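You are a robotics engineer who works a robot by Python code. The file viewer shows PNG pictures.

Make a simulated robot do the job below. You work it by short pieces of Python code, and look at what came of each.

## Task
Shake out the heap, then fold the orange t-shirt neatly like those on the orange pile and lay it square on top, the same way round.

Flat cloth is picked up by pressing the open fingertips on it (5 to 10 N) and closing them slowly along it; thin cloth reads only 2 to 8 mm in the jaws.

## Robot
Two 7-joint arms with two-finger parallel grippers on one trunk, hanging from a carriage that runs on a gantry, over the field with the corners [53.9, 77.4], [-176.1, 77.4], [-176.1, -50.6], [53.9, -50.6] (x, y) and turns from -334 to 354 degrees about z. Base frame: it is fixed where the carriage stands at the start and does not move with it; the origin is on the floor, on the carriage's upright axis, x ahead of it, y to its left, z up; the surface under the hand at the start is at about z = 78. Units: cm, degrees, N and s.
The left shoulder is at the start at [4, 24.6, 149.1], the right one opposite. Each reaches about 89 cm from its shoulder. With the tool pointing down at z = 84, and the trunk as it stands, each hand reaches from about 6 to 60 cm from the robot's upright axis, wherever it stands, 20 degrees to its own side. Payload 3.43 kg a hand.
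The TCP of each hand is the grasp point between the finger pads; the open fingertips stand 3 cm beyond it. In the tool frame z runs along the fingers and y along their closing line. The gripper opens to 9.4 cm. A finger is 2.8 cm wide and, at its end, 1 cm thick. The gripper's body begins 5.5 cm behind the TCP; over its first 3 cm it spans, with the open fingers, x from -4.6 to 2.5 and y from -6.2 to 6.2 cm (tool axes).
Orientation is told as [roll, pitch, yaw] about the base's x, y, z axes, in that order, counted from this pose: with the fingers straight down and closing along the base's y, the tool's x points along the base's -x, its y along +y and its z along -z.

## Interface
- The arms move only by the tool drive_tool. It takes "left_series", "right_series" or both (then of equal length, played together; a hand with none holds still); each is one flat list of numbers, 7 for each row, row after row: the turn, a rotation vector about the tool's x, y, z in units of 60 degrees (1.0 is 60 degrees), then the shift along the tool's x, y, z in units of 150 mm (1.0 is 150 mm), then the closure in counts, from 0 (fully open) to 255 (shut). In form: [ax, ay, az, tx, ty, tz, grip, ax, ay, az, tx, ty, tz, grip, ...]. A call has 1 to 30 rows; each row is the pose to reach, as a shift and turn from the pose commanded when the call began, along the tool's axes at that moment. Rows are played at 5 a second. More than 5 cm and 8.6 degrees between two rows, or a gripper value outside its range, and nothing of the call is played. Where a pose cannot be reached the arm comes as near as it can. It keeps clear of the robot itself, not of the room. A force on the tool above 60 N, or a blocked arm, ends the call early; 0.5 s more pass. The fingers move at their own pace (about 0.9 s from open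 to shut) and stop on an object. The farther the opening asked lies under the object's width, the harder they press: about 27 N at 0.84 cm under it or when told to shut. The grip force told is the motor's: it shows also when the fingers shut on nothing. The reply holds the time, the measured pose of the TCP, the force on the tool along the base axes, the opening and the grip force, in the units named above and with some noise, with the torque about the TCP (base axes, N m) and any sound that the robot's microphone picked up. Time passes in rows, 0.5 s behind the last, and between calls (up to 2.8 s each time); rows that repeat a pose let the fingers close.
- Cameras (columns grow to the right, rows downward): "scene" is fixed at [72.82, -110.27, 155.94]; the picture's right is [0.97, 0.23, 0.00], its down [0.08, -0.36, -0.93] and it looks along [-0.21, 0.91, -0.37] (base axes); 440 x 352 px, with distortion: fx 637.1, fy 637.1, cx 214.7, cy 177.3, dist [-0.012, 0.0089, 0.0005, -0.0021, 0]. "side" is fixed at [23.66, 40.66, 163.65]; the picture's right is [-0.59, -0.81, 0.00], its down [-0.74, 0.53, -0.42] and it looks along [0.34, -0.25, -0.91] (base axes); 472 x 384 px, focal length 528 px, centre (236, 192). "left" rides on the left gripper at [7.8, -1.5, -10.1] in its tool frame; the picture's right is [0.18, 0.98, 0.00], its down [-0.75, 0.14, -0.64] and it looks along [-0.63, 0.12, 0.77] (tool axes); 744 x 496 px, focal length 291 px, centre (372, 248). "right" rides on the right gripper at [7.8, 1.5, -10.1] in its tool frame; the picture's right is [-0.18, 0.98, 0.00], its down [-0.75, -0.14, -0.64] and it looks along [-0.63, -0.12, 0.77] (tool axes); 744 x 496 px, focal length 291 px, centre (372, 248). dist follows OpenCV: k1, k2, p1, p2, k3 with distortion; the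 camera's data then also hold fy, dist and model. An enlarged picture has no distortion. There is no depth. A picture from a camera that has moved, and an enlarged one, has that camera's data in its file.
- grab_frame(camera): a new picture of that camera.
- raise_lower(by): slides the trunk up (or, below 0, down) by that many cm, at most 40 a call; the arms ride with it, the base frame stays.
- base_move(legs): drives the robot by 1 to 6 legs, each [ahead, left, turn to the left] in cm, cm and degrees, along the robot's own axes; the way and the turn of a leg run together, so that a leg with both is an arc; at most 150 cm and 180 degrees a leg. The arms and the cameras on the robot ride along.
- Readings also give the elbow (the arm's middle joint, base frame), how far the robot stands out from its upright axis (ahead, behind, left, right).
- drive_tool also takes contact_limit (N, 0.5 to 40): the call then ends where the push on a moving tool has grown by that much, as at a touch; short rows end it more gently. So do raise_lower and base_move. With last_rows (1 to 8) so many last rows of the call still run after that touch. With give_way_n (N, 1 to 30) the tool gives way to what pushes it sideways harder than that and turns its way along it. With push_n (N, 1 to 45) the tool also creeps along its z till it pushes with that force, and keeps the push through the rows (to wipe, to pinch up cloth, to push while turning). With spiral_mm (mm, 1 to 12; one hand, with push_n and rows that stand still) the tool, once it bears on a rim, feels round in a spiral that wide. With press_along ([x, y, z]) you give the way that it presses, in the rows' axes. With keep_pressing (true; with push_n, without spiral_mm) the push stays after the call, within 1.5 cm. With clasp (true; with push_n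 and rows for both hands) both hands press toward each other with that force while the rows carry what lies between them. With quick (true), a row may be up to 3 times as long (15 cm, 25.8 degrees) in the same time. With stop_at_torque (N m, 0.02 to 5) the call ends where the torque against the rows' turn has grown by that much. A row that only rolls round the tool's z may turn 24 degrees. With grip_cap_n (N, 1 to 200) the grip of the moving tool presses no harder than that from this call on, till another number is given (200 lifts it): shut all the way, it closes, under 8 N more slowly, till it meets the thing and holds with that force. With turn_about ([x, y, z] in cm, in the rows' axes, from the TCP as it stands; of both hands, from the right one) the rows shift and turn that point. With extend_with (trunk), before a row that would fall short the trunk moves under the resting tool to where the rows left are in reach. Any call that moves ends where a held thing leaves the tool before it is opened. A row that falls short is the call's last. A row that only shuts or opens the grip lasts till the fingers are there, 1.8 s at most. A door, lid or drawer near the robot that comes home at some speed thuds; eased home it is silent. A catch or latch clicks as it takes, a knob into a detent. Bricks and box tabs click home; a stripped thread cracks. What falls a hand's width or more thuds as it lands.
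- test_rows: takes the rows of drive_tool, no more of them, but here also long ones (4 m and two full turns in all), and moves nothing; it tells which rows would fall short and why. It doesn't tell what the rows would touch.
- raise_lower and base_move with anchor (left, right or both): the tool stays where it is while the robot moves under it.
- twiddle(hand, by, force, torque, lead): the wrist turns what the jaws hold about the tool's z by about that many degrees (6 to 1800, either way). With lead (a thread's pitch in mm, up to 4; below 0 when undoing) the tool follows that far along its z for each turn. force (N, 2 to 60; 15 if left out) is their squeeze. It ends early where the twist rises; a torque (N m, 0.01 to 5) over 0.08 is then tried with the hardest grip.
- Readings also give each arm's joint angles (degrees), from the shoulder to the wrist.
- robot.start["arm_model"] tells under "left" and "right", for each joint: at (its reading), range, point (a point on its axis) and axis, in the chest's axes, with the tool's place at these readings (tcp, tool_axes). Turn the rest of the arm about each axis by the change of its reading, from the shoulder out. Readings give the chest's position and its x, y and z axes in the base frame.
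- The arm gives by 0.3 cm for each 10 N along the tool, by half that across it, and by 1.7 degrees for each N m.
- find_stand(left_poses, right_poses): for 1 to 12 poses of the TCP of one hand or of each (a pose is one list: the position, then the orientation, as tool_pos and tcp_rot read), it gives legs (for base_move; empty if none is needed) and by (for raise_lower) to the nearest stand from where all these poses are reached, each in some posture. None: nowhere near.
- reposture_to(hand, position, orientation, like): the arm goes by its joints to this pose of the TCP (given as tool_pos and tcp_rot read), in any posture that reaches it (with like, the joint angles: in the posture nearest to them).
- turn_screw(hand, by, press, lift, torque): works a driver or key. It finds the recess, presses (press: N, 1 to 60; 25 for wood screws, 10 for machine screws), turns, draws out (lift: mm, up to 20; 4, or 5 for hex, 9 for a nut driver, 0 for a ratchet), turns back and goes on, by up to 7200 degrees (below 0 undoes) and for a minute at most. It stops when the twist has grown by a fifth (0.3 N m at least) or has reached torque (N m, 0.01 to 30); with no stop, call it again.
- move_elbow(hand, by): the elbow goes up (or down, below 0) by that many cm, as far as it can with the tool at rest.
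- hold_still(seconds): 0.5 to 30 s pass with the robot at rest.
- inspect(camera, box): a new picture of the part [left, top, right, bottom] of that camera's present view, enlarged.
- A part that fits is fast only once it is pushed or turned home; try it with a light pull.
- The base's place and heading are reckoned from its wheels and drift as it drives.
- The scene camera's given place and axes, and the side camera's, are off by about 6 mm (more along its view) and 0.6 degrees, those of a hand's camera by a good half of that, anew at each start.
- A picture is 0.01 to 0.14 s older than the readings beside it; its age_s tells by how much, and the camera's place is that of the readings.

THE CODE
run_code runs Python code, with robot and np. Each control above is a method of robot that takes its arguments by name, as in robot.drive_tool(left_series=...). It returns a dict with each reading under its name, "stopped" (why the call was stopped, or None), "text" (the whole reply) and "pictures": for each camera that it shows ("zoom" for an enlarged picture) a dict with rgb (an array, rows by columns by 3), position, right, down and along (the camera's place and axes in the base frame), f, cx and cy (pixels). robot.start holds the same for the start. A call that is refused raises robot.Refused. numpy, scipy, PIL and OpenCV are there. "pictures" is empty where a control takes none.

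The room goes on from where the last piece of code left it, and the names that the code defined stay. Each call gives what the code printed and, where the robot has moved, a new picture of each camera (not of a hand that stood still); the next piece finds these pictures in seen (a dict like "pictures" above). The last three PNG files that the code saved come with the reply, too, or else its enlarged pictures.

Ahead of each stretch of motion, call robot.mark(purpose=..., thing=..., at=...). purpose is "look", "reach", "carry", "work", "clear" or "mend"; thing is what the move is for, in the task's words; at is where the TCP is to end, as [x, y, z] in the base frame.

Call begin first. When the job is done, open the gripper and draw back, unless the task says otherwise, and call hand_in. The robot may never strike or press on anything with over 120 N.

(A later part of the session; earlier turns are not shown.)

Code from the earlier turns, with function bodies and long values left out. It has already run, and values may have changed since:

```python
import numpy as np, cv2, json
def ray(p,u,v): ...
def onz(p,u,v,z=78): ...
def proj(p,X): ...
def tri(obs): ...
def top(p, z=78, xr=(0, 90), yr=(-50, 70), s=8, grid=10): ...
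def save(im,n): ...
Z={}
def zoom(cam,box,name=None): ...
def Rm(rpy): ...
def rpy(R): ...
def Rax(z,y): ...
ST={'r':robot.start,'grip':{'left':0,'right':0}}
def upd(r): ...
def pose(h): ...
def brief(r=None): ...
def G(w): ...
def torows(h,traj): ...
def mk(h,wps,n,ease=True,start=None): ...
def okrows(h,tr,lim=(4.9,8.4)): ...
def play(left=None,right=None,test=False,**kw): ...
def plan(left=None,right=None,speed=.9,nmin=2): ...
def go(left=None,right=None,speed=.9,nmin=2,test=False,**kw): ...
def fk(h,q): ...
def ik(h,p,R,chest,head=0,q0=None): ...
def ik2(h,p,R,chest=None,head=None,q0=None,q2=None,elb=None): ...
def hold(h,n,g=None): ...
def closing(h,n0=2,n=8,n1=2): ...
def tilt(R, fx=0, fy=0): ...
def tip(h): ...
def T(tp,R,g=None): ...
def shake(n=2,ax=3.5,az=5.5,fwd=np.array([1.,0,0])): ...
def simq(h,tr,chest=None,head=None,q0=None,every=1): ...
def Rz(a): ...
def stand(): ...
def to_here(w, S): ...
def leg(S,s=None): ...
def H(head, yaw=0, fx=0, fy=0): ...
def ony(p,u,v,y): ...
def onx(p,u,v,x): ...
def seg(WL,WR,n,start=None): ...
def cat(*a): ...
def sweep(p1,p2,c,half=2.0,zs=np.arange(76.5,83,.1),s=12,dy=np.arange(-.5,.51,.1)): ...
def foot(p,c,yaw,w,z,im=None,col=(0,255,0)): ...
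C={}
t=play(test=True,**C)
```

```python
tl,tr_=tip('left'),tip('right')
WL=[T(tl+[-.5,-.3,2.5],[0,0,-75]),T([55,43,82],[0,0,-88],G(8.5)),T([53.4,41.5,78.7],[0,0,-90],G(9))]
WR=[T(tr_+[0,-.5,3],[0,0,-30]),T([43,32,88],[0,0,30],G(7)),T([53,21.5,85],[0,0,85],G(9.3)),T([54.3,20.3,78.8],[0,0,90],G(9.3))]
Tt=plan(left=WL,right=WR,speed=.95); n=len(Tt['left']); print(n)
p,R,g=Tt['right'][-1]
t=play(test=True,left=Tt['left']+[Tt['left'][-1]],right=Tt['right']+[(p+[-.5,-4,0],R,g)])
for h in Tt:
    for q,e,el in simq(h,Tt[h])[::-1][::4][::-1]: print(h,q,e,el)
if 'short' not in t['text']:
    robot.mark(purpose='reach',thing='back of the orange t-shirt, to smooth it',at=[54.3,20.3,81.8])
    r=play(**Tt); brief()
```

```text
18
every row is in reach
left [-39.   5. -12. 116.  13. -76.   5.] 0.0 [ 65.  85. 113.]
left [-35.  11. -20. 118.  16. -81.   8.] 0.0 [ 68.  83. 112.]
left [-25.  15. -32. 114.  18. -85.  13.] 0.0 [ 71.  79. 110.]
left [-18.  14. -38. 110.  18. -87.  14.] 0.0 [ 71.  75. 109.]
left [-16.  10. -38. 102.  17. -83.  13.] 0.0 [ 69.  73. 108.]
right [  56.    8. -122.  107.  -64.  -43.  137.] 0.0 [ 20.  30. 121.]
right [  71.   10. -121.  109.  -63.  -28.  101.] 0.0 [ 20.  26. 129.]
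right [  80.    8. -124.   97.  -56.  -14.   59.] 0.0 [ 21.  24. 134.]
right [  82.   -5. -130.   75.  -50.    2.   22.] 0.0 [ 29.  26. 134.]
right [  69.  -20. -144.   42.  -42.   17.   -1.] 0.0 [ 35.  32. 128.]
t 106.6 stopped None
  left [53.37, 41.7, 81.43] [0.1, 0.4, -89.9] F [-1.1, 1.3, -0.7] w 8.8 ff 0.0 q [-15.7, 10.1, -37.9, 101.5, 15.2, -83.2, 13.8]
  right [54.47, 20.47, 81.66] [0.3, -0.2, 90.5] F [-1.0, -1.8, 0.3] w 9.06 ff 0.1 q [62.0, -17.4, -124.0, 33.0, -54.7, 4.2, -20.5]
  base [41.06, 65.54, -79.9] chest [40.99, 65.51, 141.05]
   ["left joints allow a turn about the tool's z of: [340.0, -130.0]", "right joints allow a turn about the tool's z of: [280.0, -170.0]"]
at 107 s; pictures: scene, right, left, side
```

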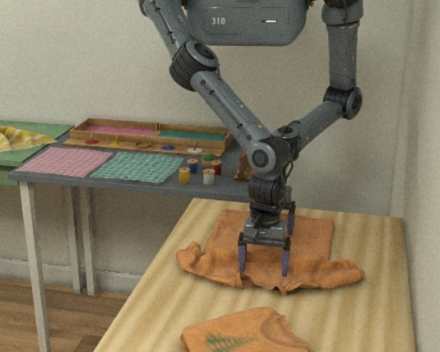

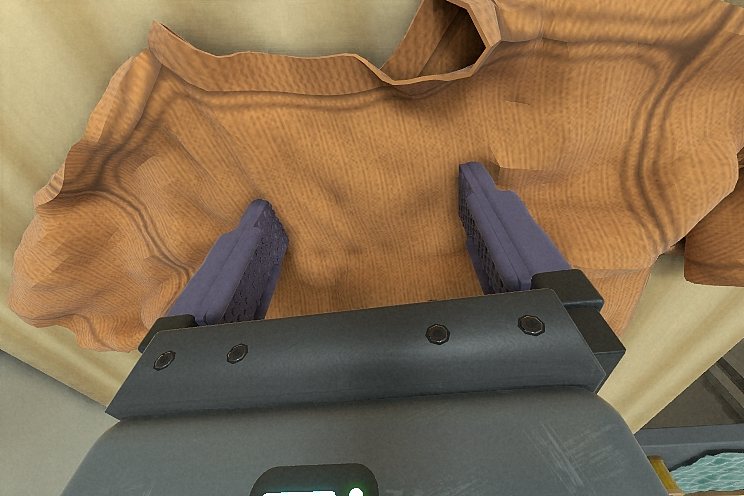

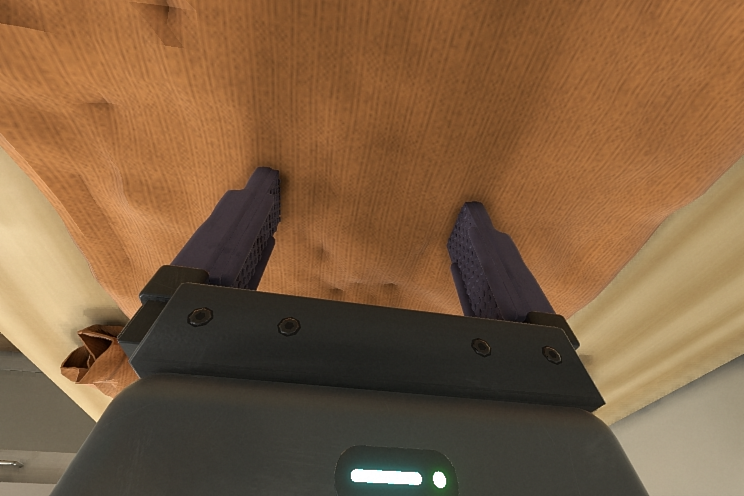

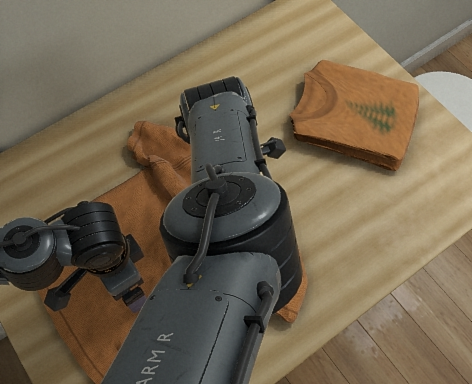

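```python
p,R=pose('right'); g=ST['grip']['right']
C={'right':[(p,R,g)]*4+mk('right',[(p+[-.8,-3.5,0],R,g)],7)}; C['left']=hold('left',11)
robot.mark(purpose='work',thing='smooth the back of the orange t-shirt',at=[53.7,17,81.3])
r=play(push_n=5,**C); brief()
Z['b']=zoom('scene',[165,205,375,305],'b.png')
```

```text
t 109.2 stopped None
  left [53.37, 41.6, 81.23] [0.0, 0.2, -89.9] F [0.0, -0.5, 4.9] w 8.8 ff 0.0 q [-15.7, 9.9, -37.7, 101.1, 15.1, -82.7, 13.7]
  right [53.77, 17.08, 81.24] [0.1, -0.4, 90.5] F [1.0, 4.1, 6.4] w 9.06 ff 0.0 q [58.8, -24.6, -144.3, 16.2, -48.1, 24.9, -16.1]
  base [41.06, 65.54, -79.9] chest [41.0, 65.51, 141.05]
   ["left joints allow a turn about the tool's z of: [340.0, -120.0]", "right joints allow a turn about the tool's z of: [190.0, -160.0]"]
at 109 s; pictures: scene, right, side, b.png
```

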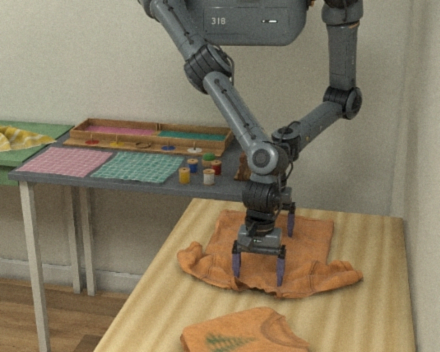

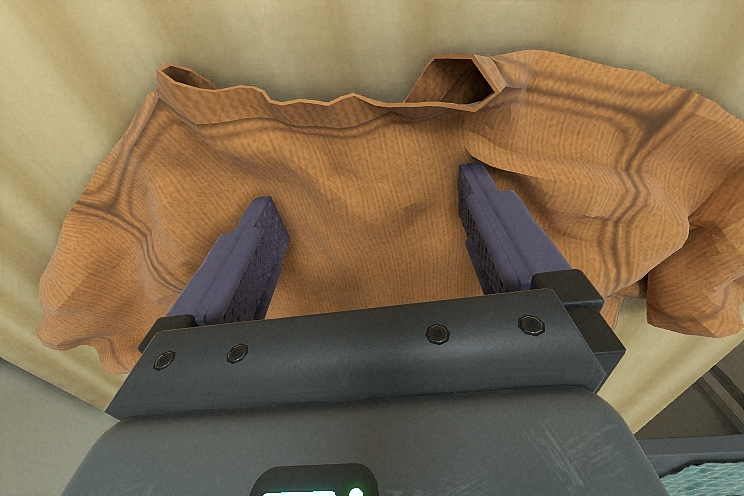

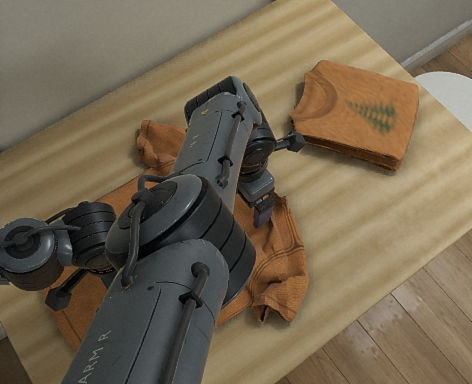

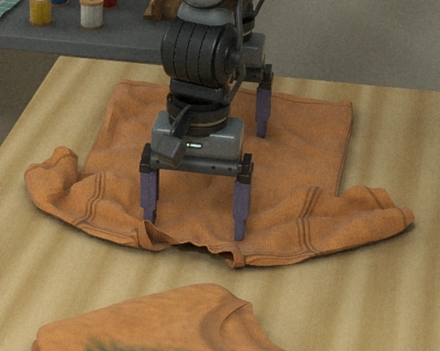

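```python
tr_=tip('right')
WR=[T(tr_+[-1.5,1,5],[0,0,90]),T([43,20,88],[0,0,85],G(7)),T([33,21,89],[0,0,80],G(6))]
t=go(right=WR,test=True)
if 'short' not in t['text']:
    robot.mark(purpose='reach',thing='near sleeve of the orange t-shirt',at=[32.5,23,82])
    r=go(right=WR); brief()
    Z['a2']=zoom('side',[20,105,330,384]); Z['b']=zoom('scene',[165,205,375,305],'b.png')
    save(top(Z['a2'],z=79,xr=(25,82),yr=(5,60),s=14,grid=5),'a.png')
```

```text
every row is in reach
t 111.3 stopped None
  left [53.35, 41.6, 81.24] [0.0, 0.3, -89.9] F [0.3, 0.9, 4.3] w 8.8 ff 0.0 q [-15.7, 9.8, -37.7, 101.0, 15.1, -82.6, 13.7]
  right [32.86, 20.96, 91.97] [-0.1, 0.5, 79.6] F [1.2, -0.9, 1.4] w 6.14 ff 0.0 q [80.0, 28.6, -119.0, 96.2, -57.0, -12.7, -3.0]
  base [41.06, 65.54, -79.9] chest [40.99, 65.49, 141.13]
   ["right joints allow a turn about the tool's z of: [190.0, -180.0]"]
at 111 s; pictures: scene, right, side, b.png, a.png
```

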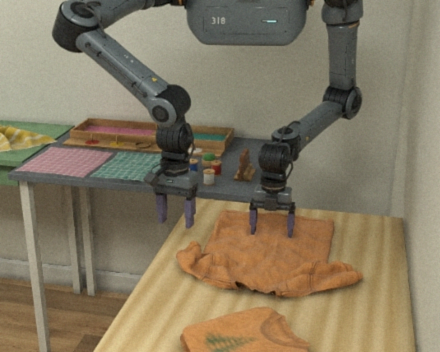

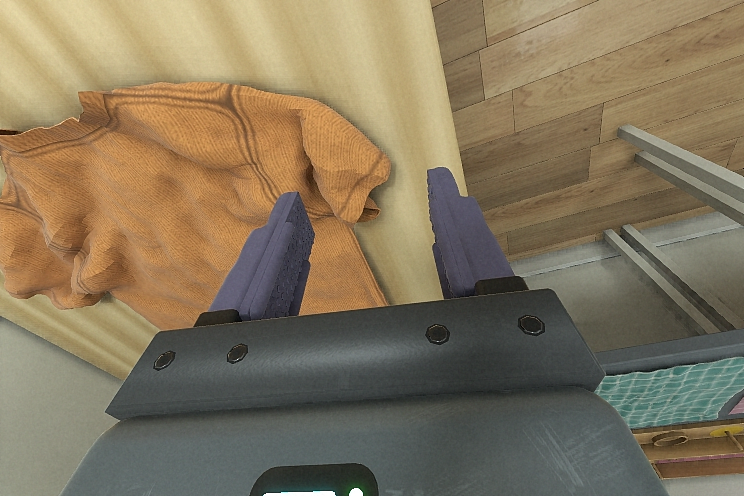

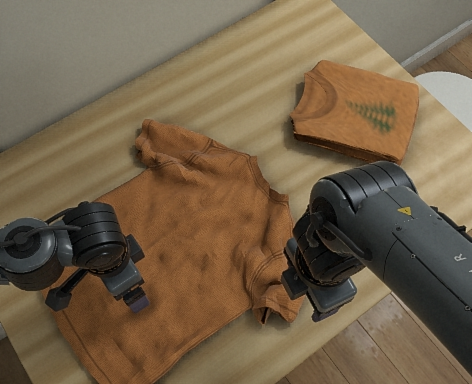

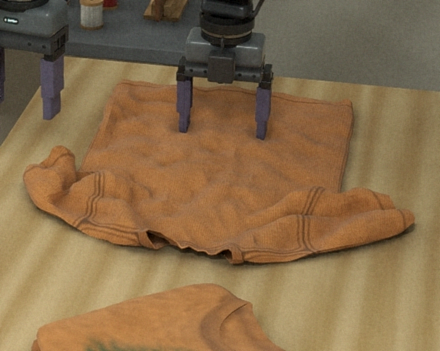

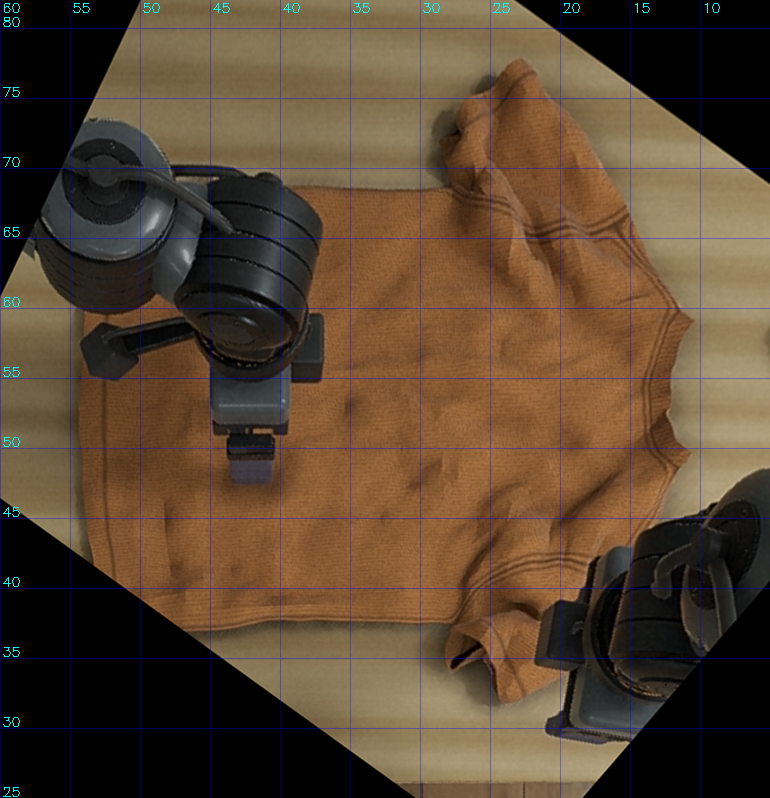

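```python
Z['r']=zoom('right',[210,70,450,240],'a.png'); Z['s']=zoom('side',[235,255,325,335],'b.png'); Z['c']=zoom('scene',[170,235,225,285],'c.png')
```

```text
at 111 s; pictures: a.png, b.png, c.png
```

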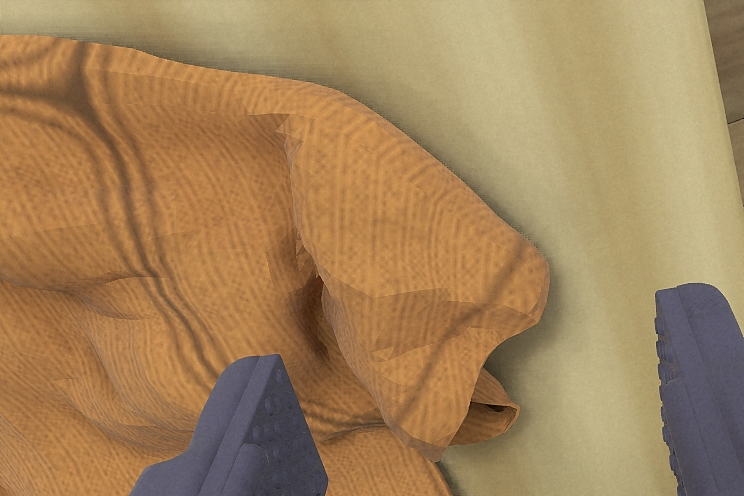

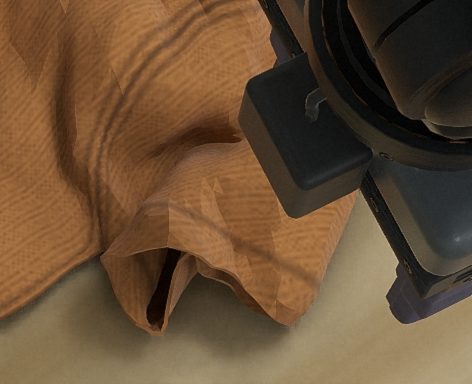

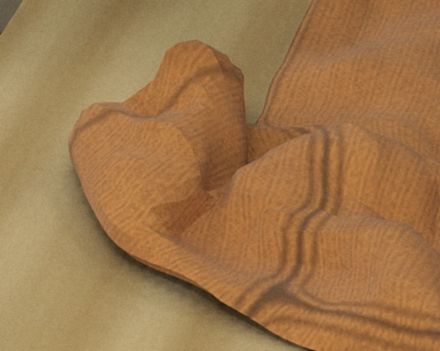

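```python
r_,s,c=Z['r'],Z['s'],Z['c']
print('top tip',tri([(r_,538,320),(s,287,325),(c,92,104)]))
print('top tip2',tri([(r_,549,265),(c,72,135)]))
print('peak',tri([(r_,437,462),(s,168,246),(c,178,42)]))
print('low tip',tri([(r_,519,408),(s,158,335)]))
print('shoulder',tri([(r_,75,98),(c,280,292)]))
print('bend',tri([(r_,283,125),(c,165,235)]))
save(top(seen['right'],z=80,xr=(26,50),yr=(10,34),s=28,grid=2),'a.png')
```

```text
top tip (array([32.25, 24.26, 80.69]), array([0.59, 0.66, 0.26]))
top tip2 (array([32.06, 22.69, 80.45]), array([0.09, 0.09]))
peak (array([35.73, 26.03, 82.93]), array([0.74, 0.41, 0.58]))
low tip (array([34.33, 27.67, 78.54]), array([0.27, 0.27]))
shoulder (array([41.5 , 14.9 , 79.83]), array([0.1, 0.1]))
bend (array([36.96, 17.16, 80.17]), array([0.07, 0.07]))
at 111 s; pictures: a.png
```

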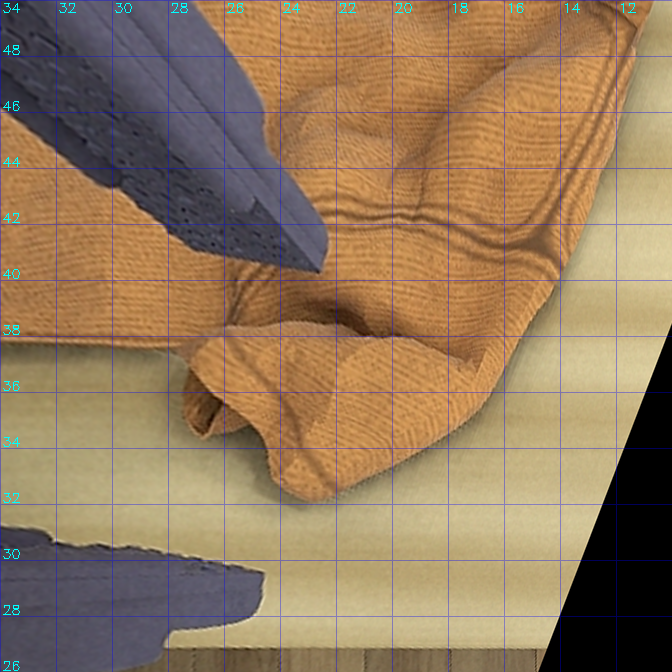

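```python
S3=[9,37,0]
tl=tip('left')
# left hand goes, relative to the trunk, toward where it is needed at the next stand
w=to_here(T([38,51,90],[0,0,-45],G(4)),S3); print(w[0],leg(S3))
WL=[T(tl+[.5,0,5],[0,0,-92]),w]
t=go(left=WL,test=True)
print([ (q.tolist(),el.tolist()) for q,e,el in simq('left',plan(left=WL)['left'])[-1:]])
if 'short' not in t['text']:
    robot.mark(purpose='reach',thing='near side of the orange t-shirt (hem corner and sleeve)',at=[38,51.5,81.3])
    r=go(left=WL); r=upd(robot.base_move(legs=[leg(S3)])); brief()
```

```text
[59.92867958 39.44454195 93.        ] [-6.788098612127026, -46.11182441075523, 79.9]
left hand would fall short: row 6 (row 6: the arm would meet the robot's body; short by 0.5 cm and 2.0 degrees; another posture of the arm reaches the last pose; with extend_with the robot looks for a place from which the rows are in reach)
[([-19.0, 9.0, -23.0, 121.0, 3.0, -101.0, -24.0], [69.0, 74.0, 108.0])]
at 111 s; pictures: scene, side
```

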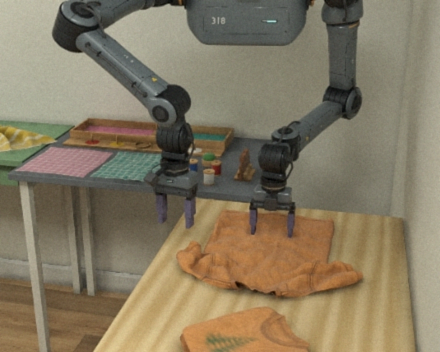

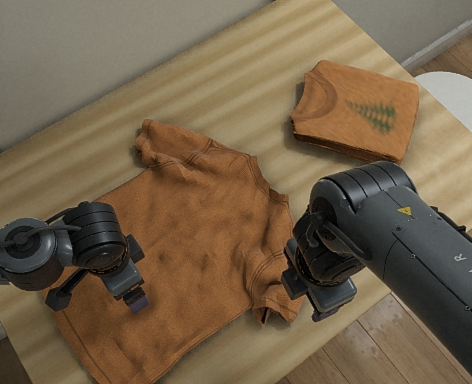

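```python
def arc(x0,x1,y0,y1,h,yaw0,yaw1,lean,z0=78.4,z1=80.2,k=5):
    W=[]
    for i in range(1,k+1):
        a=np.pi*i/k; u=(1-np.cos(a))/2
        W.append(T([x0+(x1-x0)*u,y0+(y1-y0)*u,z0+(z1-z0)*u+h*np.sin(a)],tilt([0,0,yaw0+(yaw1-yaw0)*i/k],lean*i/k,0)))
    return W
for S3 in ([8,35,0],[9,33,0]):
    WL=[T([38.5,51.5,86],[0,0,-90]),T([38.5,51.5,78.4],[0,0,-90])]+arc(38.9,49.1,51.5,51.5,4.5,-90,-90,-35)
    WR=[T([33.7,21.8,86],[0,0,123]),T([33.7,21.8,78.4],[0,0,123])]+arc(31.4,58.2,20.8,20.8,9.5,123,35,0)
    WL=[T(tip('left')+[.5,0,4],[0,0,-92])]+[to_here(w,S3) for w in WL]; WR=[to_here(w,S3) for w in WR]
    print(S3); play(test=True,left=[(w[0],w[1],100) for w in WL]); play(test=True,right=[(w[0],w[1],100) for w in WR])
    for h,W in (('left',WL),('right',WR)):
        print([q.astype(int).tolist() for q,e,el in simq(h,plan(**{h:W})[h])[::-1][::5][::-1]])
```

```text
[8, 35, 0]
every row is in reach
every row is in reach
[[-16, 11, -38, 103, 15, -84, 14], [-19, 10, -27, 114, 1, -92, -12], [-20, 3, -12, 114, -15, -95, -48], [-13, -1, -7, 100, -20, -95, -63], [24, -6, 1, 49, -14, -108, -71]]
[[80, 29, -119, 99, -57, -14, 0], [67, 30, -118, 115, -61, -35, 48], [65, 32, -115, 114, -61, -34, 67], [69, 28, -104, 89, -66, -18, 86], [61, 17, -100, 58, -59, -14, 95]]
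[9, 33, 0]
every row is in reach
every row is in reach
[[-16, 11, -38, 103, 15, -84, 14], [-20, 10, -26, 114, 1, -92, -13], [-22, 3, -9, 116, -14, -94, -51], [-15, -1, -5, 102, -18, -95, -67], [21, -5, 2, 54, -12, -110, -75]]
[[78, 29, -119, 105, -59, -19, 11], [64, 25, -120, 111, -58, -36, 49], [65, 29, -114, 113, -64, -33, 74], [68, 25, -103, 88, -67, -19, 89], [61, 15, -100, 59, -60, -15, 97]]
at 111 s; pictures: scene, side
```

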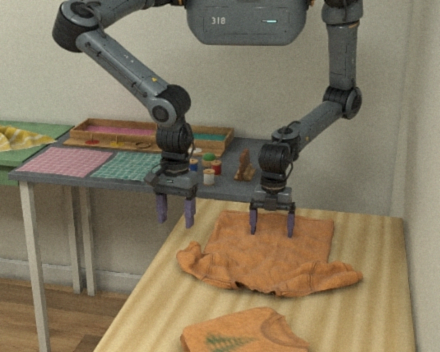

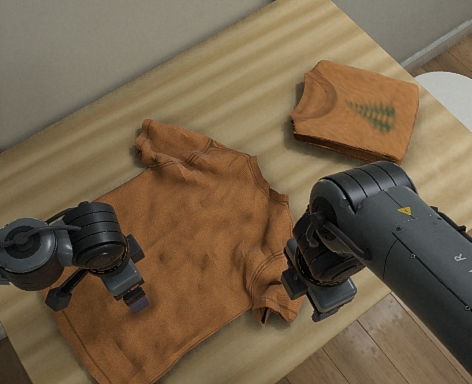

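```python
S3=[9,34,0]
WL=[T(tip('left')+[.5,0,4],[0,0,-92]),to_here(T([38.3,51.3,86],[0,0,-90],G(4)),S3)]
WR=[to_here(T([33.7,21.8,87],[0,0,123],G(4.5)),S3)]
t=go(left=WL,right=WR,test=True)
if 'short' not in t['text']:
    robot.mark(purpose='reach',thing='near side of the orange t-shirt (hem corner and sleeve)',at=[38.3,51.3,81.3])
    r=go(left=WL,right=WR); r=upd(robot.base_move(legs=[leg(S3)])); brief()
```

```text
every row is in reach
t 118.3 stopped None
  left [38.18, 51.16, 88.85] [-0.2, -0.1, -90.0] F [0.0, -0.9, -0.2] w 4.13 ff 0.1 q [-21.8, 1.2, -7.6, 115.6, -21.7, -94.3, -61.0]
  right [33.58, 21.6, 89.96] [0.0, 0.3, 123.4] F [0.7, -1.2, 0.4] w 4.64 ff 0.0 q [66.6, 27.9, -117.5, 117.3, -63.8, -35.8, 53.0]
  base [8.82, 33.79, -0.1] chest [8.96, 33.74, 141.1]
   ['cut short: leg 1']
at 118 s; pictures: scene, right, left, side
```

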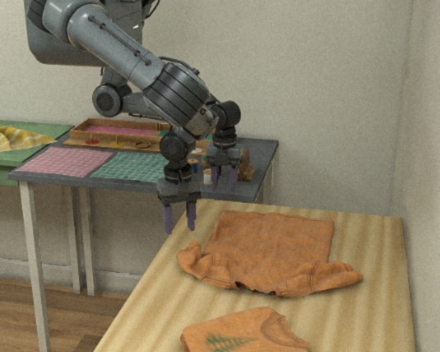

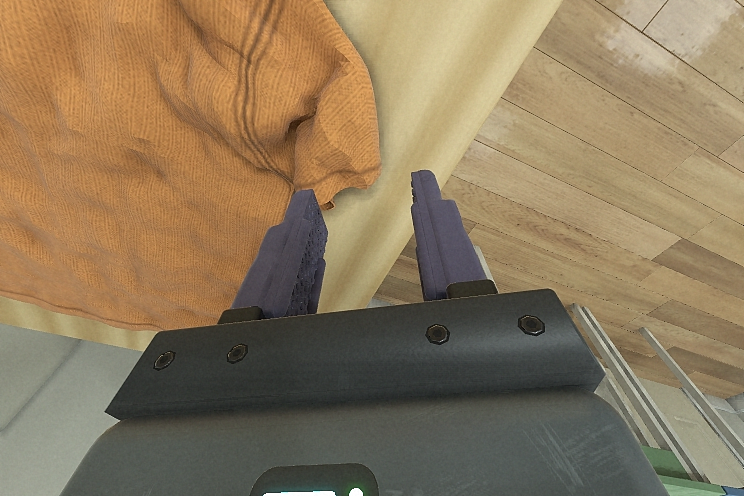

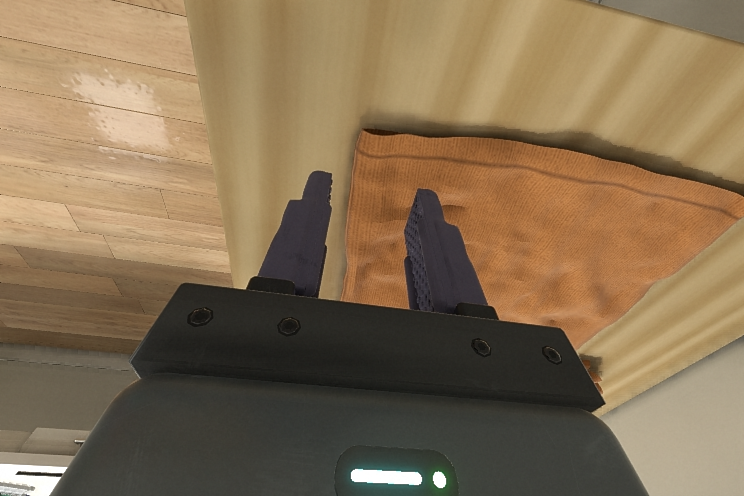

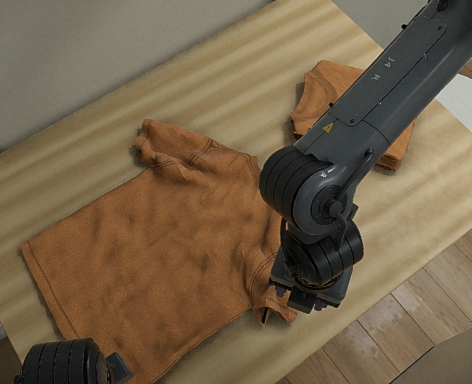

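```python
a=top(seen['left'],z=78.6,xr=(32,72),yr=(40,60),s=20,grid=2)
b=top(seen['right'],z=80,xr=(26,50),yr=(12,34),s=30,grid=2)
save(a,'a.png'); save(b,'b.png')
Z['a2']=zoom('side',[10,105,330,384]); save(top(Z['a2'],z=78.8,xr=(25,82),yr=(5,60),s=14,grid=5),'c.png')
L=seen['left']; print([onz(L,u,v,78.6).round(2) for u,v in [(361,130),(355,160),(348,225),(344,290),(740,192)]])
```

```text
[array([37.21, 52.35, 78.6 ]), array([37.12, 50.18, 78.6 ]), array([37.38, 44.35, 78.6 ]), array([38.06, 36.08, 78.6 ]), array([67.07, 53.17, 78.6 ])]
at 118 s; pictures: a.png, b.png, c.png
```

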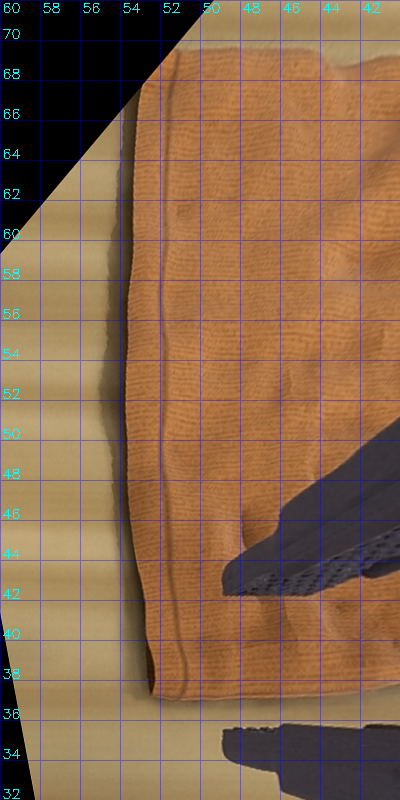

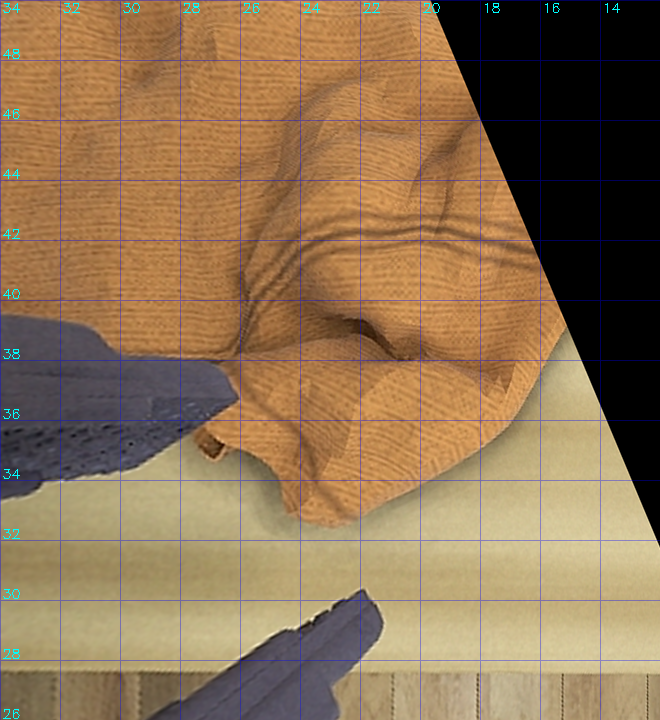

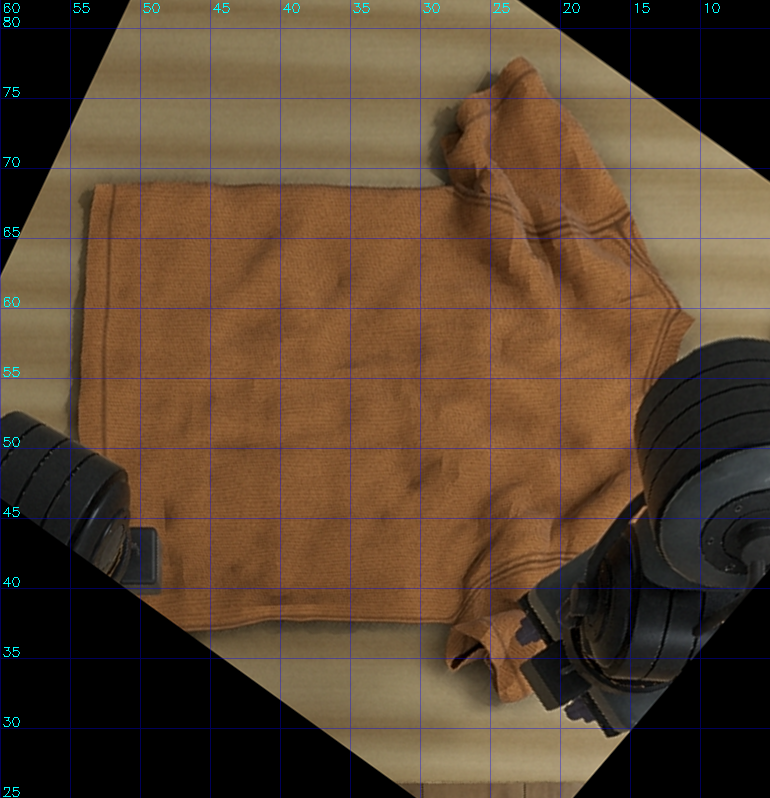

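```python
robot.mark(purpose='reach',thing='pinch near hem corner and cuff',at=[37.7,50.3,81.3])
r=go(left=[T([37.7,50.3,82],[0,0,-90],G(3.2)),T([37.7,50.3,78.55],[0,0,-90])],right=[T([33.7,21.9,84],[0,0,121],G(4)),T([33.7,21.9,78.6],[0,0,121])],speed=.6); brief()
def pinchrows(h,shift,n0=3,n=6,n1=1):
    p,R=pose(h); g0=ST['grip'][h]; shift=np.array(shift,float)
    return [(p,R,g0)]*n0+[(p+shift*i/n,R,g0+(255-g0)*i/n) for i in range(1,n+1)]+[(p+shift,R,255)]*n1
r=play(left=pinchrows('left',[1.3,0,0]),right=pinchrows('right',[.3,.2,0]),push_n=6); brief()
```

```text
t 119.6 stopped None
  left [37.73, 50.35, 81.55] [-0.2, 0.0, -90.1] F [-0.6, -0.3, 1.0] w 3.23 ff 0.1 q [-19.1, 7.7, -14.3, 103.2, -19.6, -82.6, -54.8]
  right [33.78, 21.9, 81.55] [-0.1, -0.1, 121.0] F [-0.8, -1.8, 1.4] w 4.06 ff 0.1 q [58.8, 25.3, -121.1, 102.7, -50.1, -36.6, 41.1]
  base [8.82, 33.77, -0.1] chest [8.98, 33.73, 141.04]
   ["left joints allow a turn about the tool's z of: [250.0, -180.0]", "right joints allow a turn about the tool's z of: [340.0, -230.0]"]
t 121.8 stopped None
  left [39.01, 50.33, 81.21] [0.0, -0.1, -90.1] F [-2.6, -0.1, 7.0] w 0.26 ff 27.1 q [-17.1, 7.1, -13.9, 101.0, -19.9, -82.2, -55.1]
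  right [34.04, 22.12, 81.29] [0.1, 0.0, 121.1] F [-0.5, -1.8, 7.1] w 0.35 ff 27.4 q [58.5, 24.7, -120.8, 101.6, -50.4, -36.1, 40.9]
  base [8.81, 33.77, -0.1] chest [8.96, 33.73, 141.05]
   ["left joints allow a turn about the tool's z of: [250.0, -170.0]", "right joints allow a turn about the tool's z of: [330.0, -230.0]"]
at 122 s; pictures: scene, right, left, side
```

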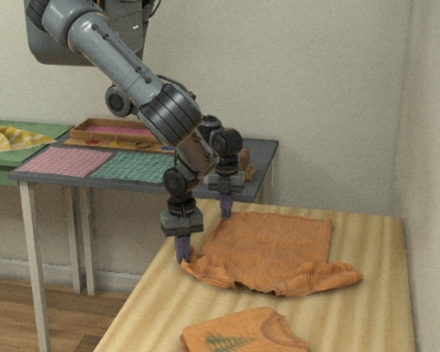

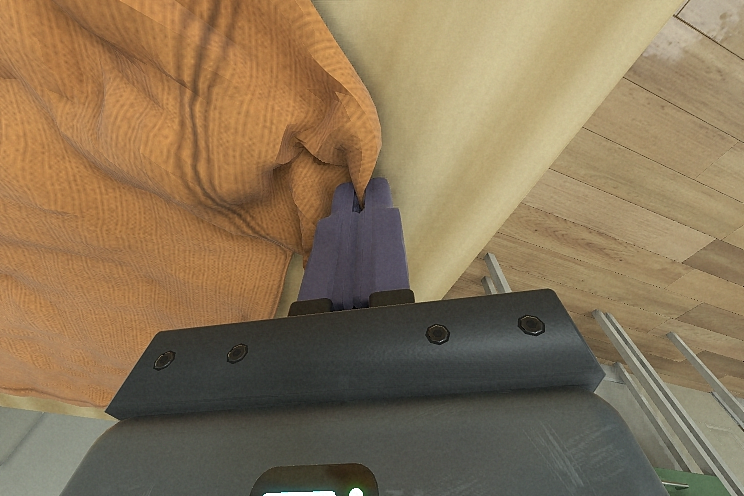

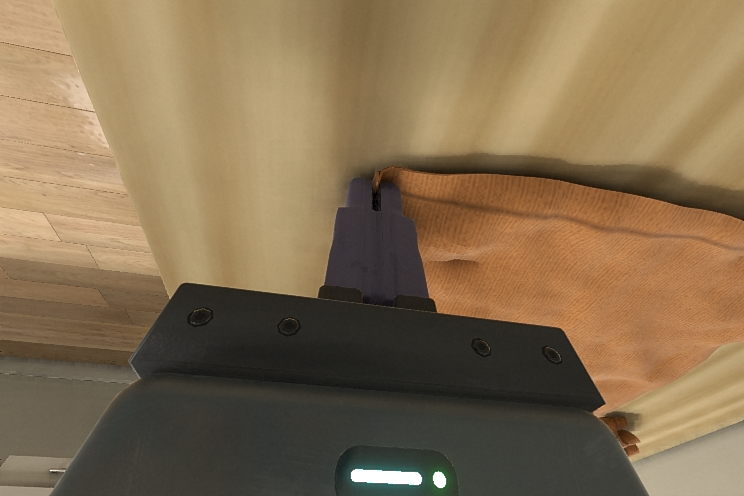

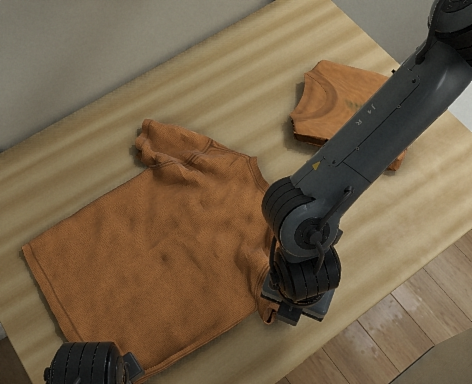

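```python
def arcrows(x0,x1,y0,y1,h,yaw0,yaw1,lean,z0,z1,n,out=0,g=255,leany=0):
    W=[]
    for i in range(1,n+1):
        t=i/n; t=t-np.sin(2*np.pi*t)/(2*np.pi)*.6
        a=np.pi*t; u=(1-np.cos(a))/2
        o=out*np.exp(-((t-.18)/.16)**2)*min(1,t/.1)
        W.append(T([x0+(x1-x0)*u+o,y0+(y1-y0)*min(1,t*3),z0+(z1-z0)*u+h*np.sin(a)],tilt([0,0,yaw0+(yaw1-yaw0)*i/n],lean*t,leany*t),g))
    return W
tl,tr_=tip('left'),tip('right')
C={'left':arcrows(tl[0],48.9,tl[1],50.3,4.8,-90,-90,-35,tl[2],79.9,20),
   'right':arcrows(tr_[0],57.4,tr_[1],21.3,10.5,121,35,0,tr_[2],80.3,20,out=-2.2)}
print([okrows(h,C[h]) for h in C]); t=play(test=True,**C)
if 'short' not in t['text']:
    robot.mark(purpose='work',thing='fold the near side of the orange t-shirt in',at=[57.4,21.3,83.3])
    r=play(**C); brief()
```

```text
[True, True]
every row is in reach
t 126.4 stopped None
  left [50.66, 50.35, 82.17] [-35.0, 0.1, -89.9] F [0.0, -1.6, 0.2] w 0.22 ff 27.3 q [22.0, -6.7, 1.9, 50.6, -17.2, -108.5, -69.2]
  right [57.37, 21.24, 83.16] [0.2, -0.2, 35.0] F [1.4, -1.2, 1.0] w 0.35 ff 27.0 q [58.4, 17.8, -96.0, 61.8, -61.1, -18.7, 95.9]
  base [8.81, 33.77, -0.1] chest [8.97, 33.73, 141.09]
   ["left joints allow a turn about the tool's z of: [150.0, -40.0]", "right joints allow a turn about the tool's z of: [230.0, -300.0]"]
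at 126 s; pictures: scene, right, left, side
```

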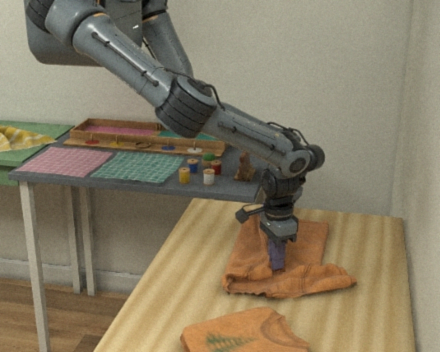

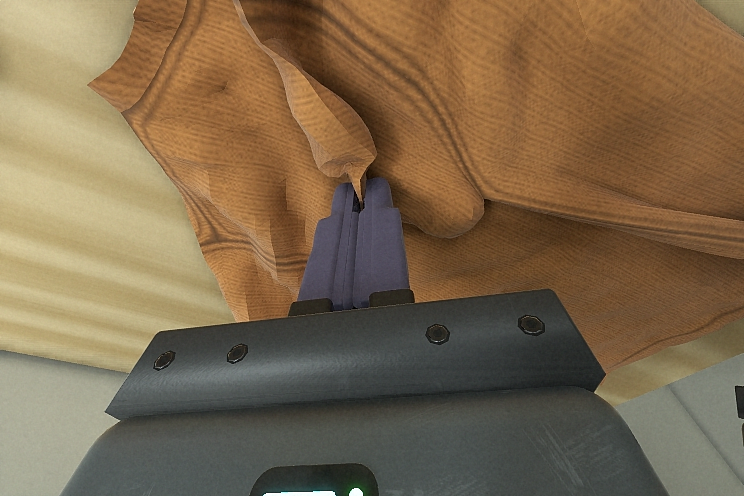

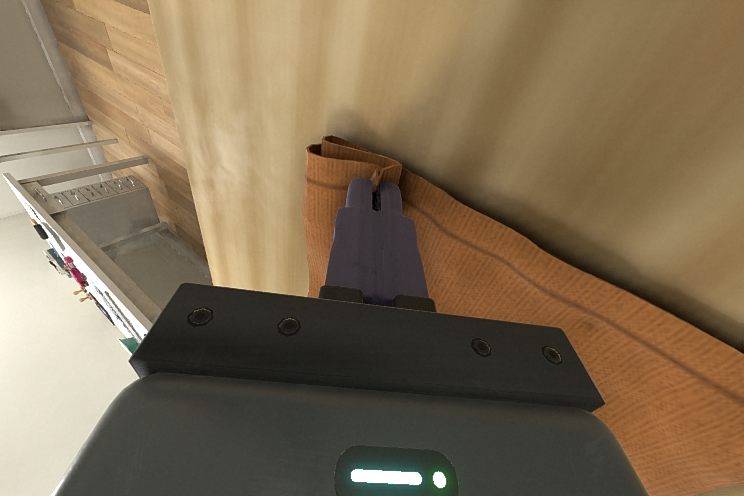

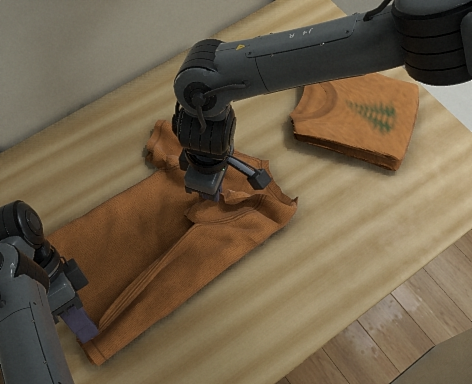

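```python
Z['a2']=zoom('side',[10,105,330,384]); save(top(Z['a2'],z=79,xr=(30,82),yr=(5,60),s=15,grid=5),'a.png')
Z['b']=zoom('scene',[205,205,375,315],'b.png'); Z['l']=zoom('left',[270,110,480,250],'c.png')
```

```text
at 126 s; pictures: a.png, b.png, c.png
```

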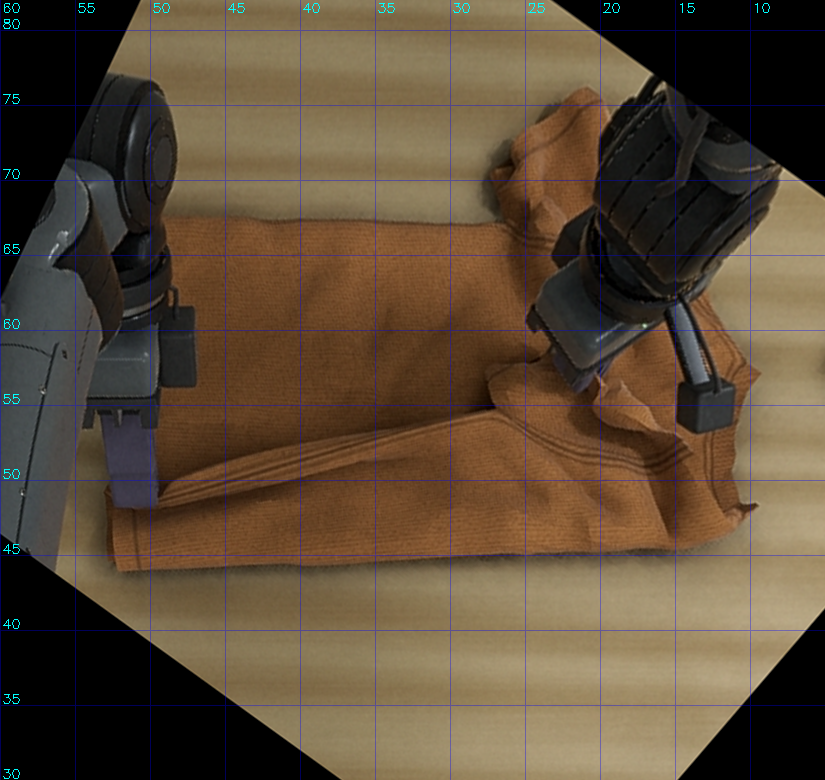

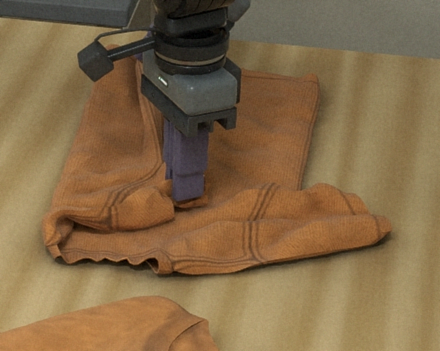

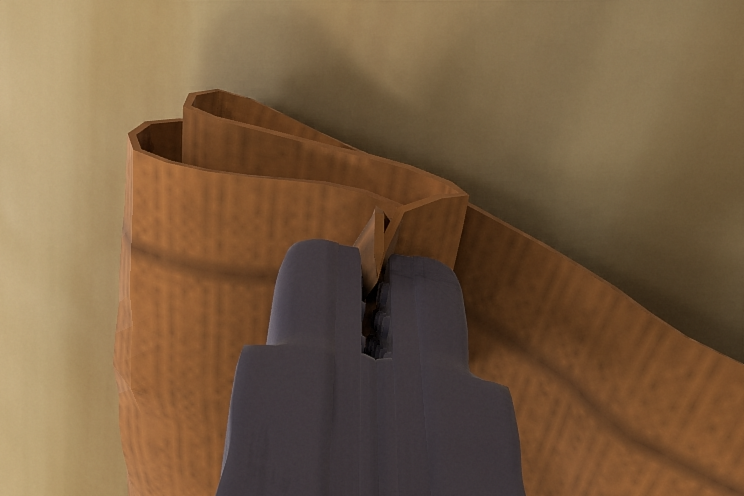

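```python
WR=[T([54,21.3,84.5],[0,0,42]),T([50.3,21.3,85.5],[0,0,48]),T([52.8,21.2,83],[0,0,42]),T([54.2,21.2,80.1],[0,0,35])]
WL=[T([47.8,50.3,81],tilt([0,0,-90],-33,0)),T([46.6,50.3,81.4],tilt([0,0,-90],-33,0)),T([47.4,50.3,80.6],tilt([0,0,-90],-36,0)),T([48.0,50.3,79.6],tilt([0,0,-90],-38,0))]
C=seg(WL,WR,12); t=play(test=True,**C)
if 'short' not in t['text']:
    robot.mark(purpose='mend',thing='near fold of the orange t-shirt',at=[54.2,21.2,83.1])
    r=play(**C); brief()
    Z['a2']=zoom('side',[10,105,330,384]); save(top(Z['a2'],z=79,xr=(30,82),yr=(5,60),s=15,grid=5),'a.png')
    Z['b']=zoom('scene',[205,205,375,315],'b.png')
```

```text
every row is in reach
t 129.2 stopped None
  left [49.86, 50.24, 81.96] [-37.8, 0.0, -90.0] F [-0.4, -0.1, 0.5] w 0.22 ff 26.8 q [22.6, -6.9, 2.5, 48.4, -17.0, -109.7, -69.3]
  right [54.24, 21.22, 83.1] [0.0, 0.1, 35.1] F [0.3, -1.2, 0.9] w 0.35 ff 27.1 q [57.0, 21.0, -96.0, 69.9, -61.7, -22.4, 99.9]
  base [8.82, 33.77, -0.1] chest [8.97, 33.73, 141.08]
   ["left joints allow a turn about the tool's z of: [140.0, -40.0]", "right joints allow a turn about the tool's z of: [240.0, -300.0]"]
at 129 s; pictures: scene, right, left, side, a.png, b.png
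```

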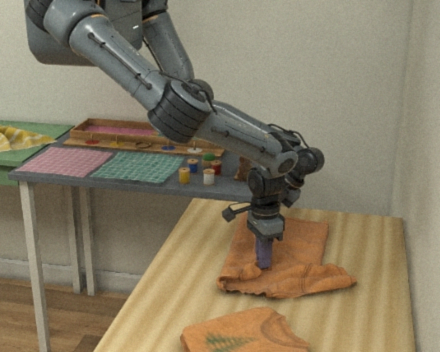

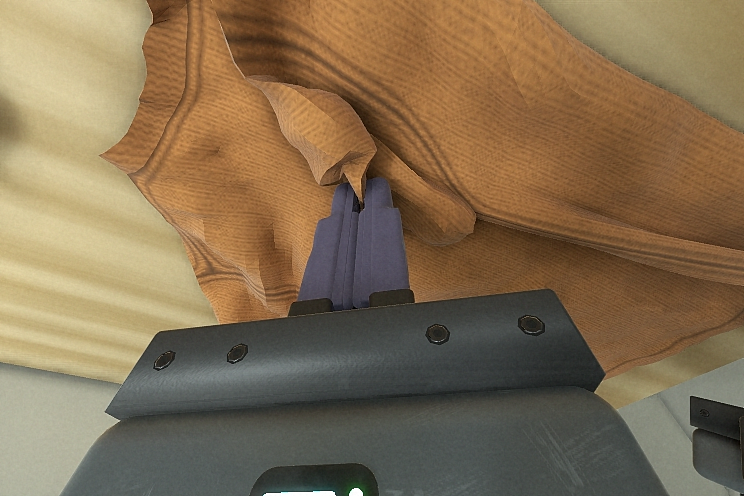

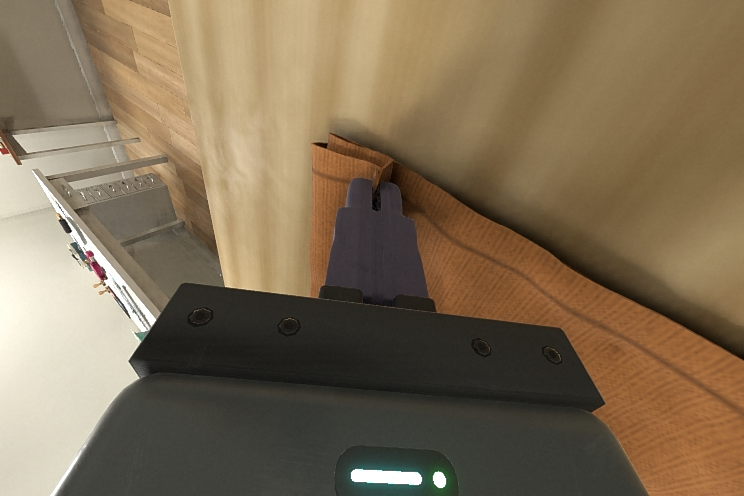

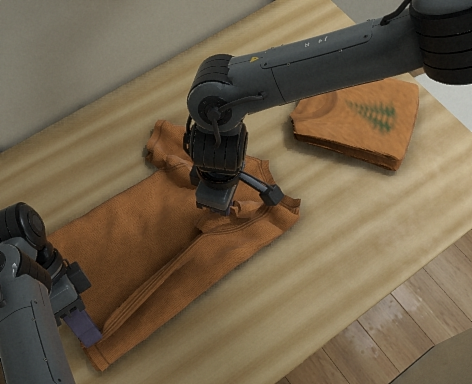

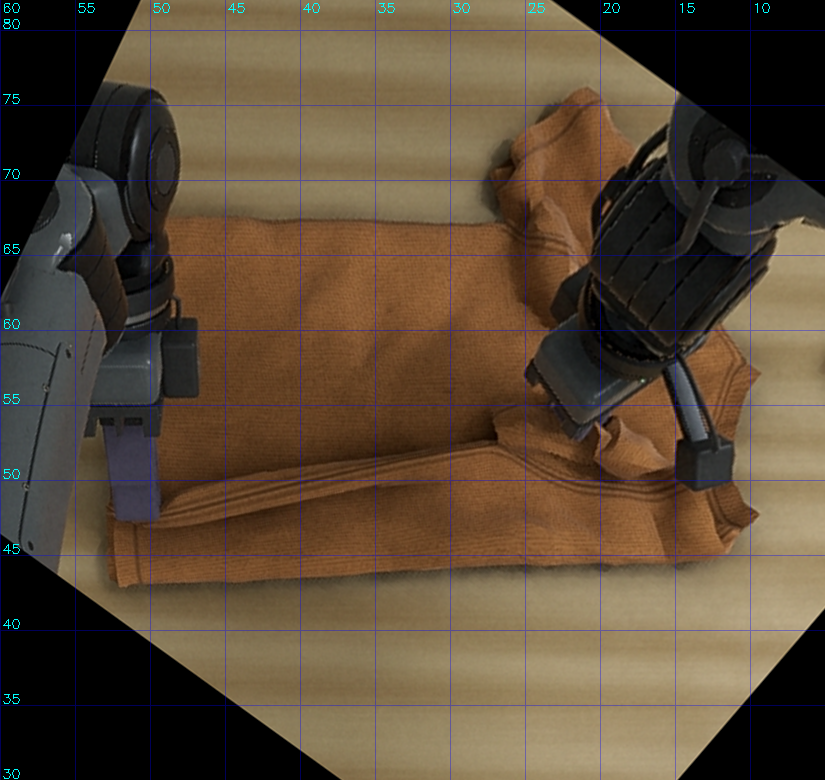

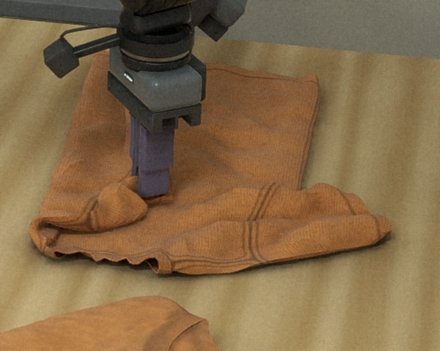

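```python
Rl,Rr=pose('left')[1],pose('right')[1]; tl,tr_=tip('left'),tip('right')
A={'left':[T(tl+[.7,0,0],Rl,255),T(tl+[.9,0,0],Rl,G(1.0)),T(tl+[1.0,0,0],Rl,G(1.6)),T(tl+[1.1,0,0],Rl,G(1.6))],
   'right':[T(tr_+[.1,0,-.3],Rr,255),T(tr_+[.2,0,-.3],Rr,G(1.2)),T(tr_+[.2,0,-.3],Rr,G(2.4)),T(tr_+[.2,0,-.3],Rr,G(2.4))]}
B=seg([T(tl+[4,0,2.8],Rl,G(1.6)),T([55.5,51,87],[0,0,-90],G(3.2))],[T(tr_+[1.2,0,4],Rr,G(2.4)),T([61,19,88],tilt([0,0,-10],8,0),G(4))],10,A)
C=cat(A,B); print([okrows(h,C[h]) for h in C]); t=play(test=True,**C)
if 'short' not in t['text']:
    robot.mark(purpose='clear',thing='near fold of the orange t-shirt',at=[61,19,91])
    r=play(**C); brief()
    Z['a2']=zoom('side',[10,105,330,384]); save(top(Z['a2'],z=79,xr=(30,82),yr=(5,60),s=15,grid=5),'a.png')
    Z['b']=zoom('scene',[205,205,375,315],'b.png')
```

```text
[True, True]
every row is in reach
t 133.1 stopped None
  left [55.49, 51.02, 89.97] [-0.4, 0.1, -89.9] F [0.2, 0.2, -0.1] w 3.23 ff 0.0 q [7.2, -3.2, -3.5, 88.9, -22.8, -97.3, -63.5]
  right [60.49, 18.99, 90.99] [1.5, -7.8, -10.2] F [0.8, -0.2, 0.5] w 3.97 ff 0.0 q [59.0, 26.9, -84.1, 76.3, -67.7, -29.7, 141.9]
  base [8.82, 33.77, -0.1] chest [8.97, 33.73, 141.18]
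   ["left joints allow a turn about the tool's z of: [150.0, -310.0]", "right joints allow a turn about the tool's z of: [210.0, -350.0]"]
at 133 s; pictures: scene, right, left, side, a.png, b.png
```

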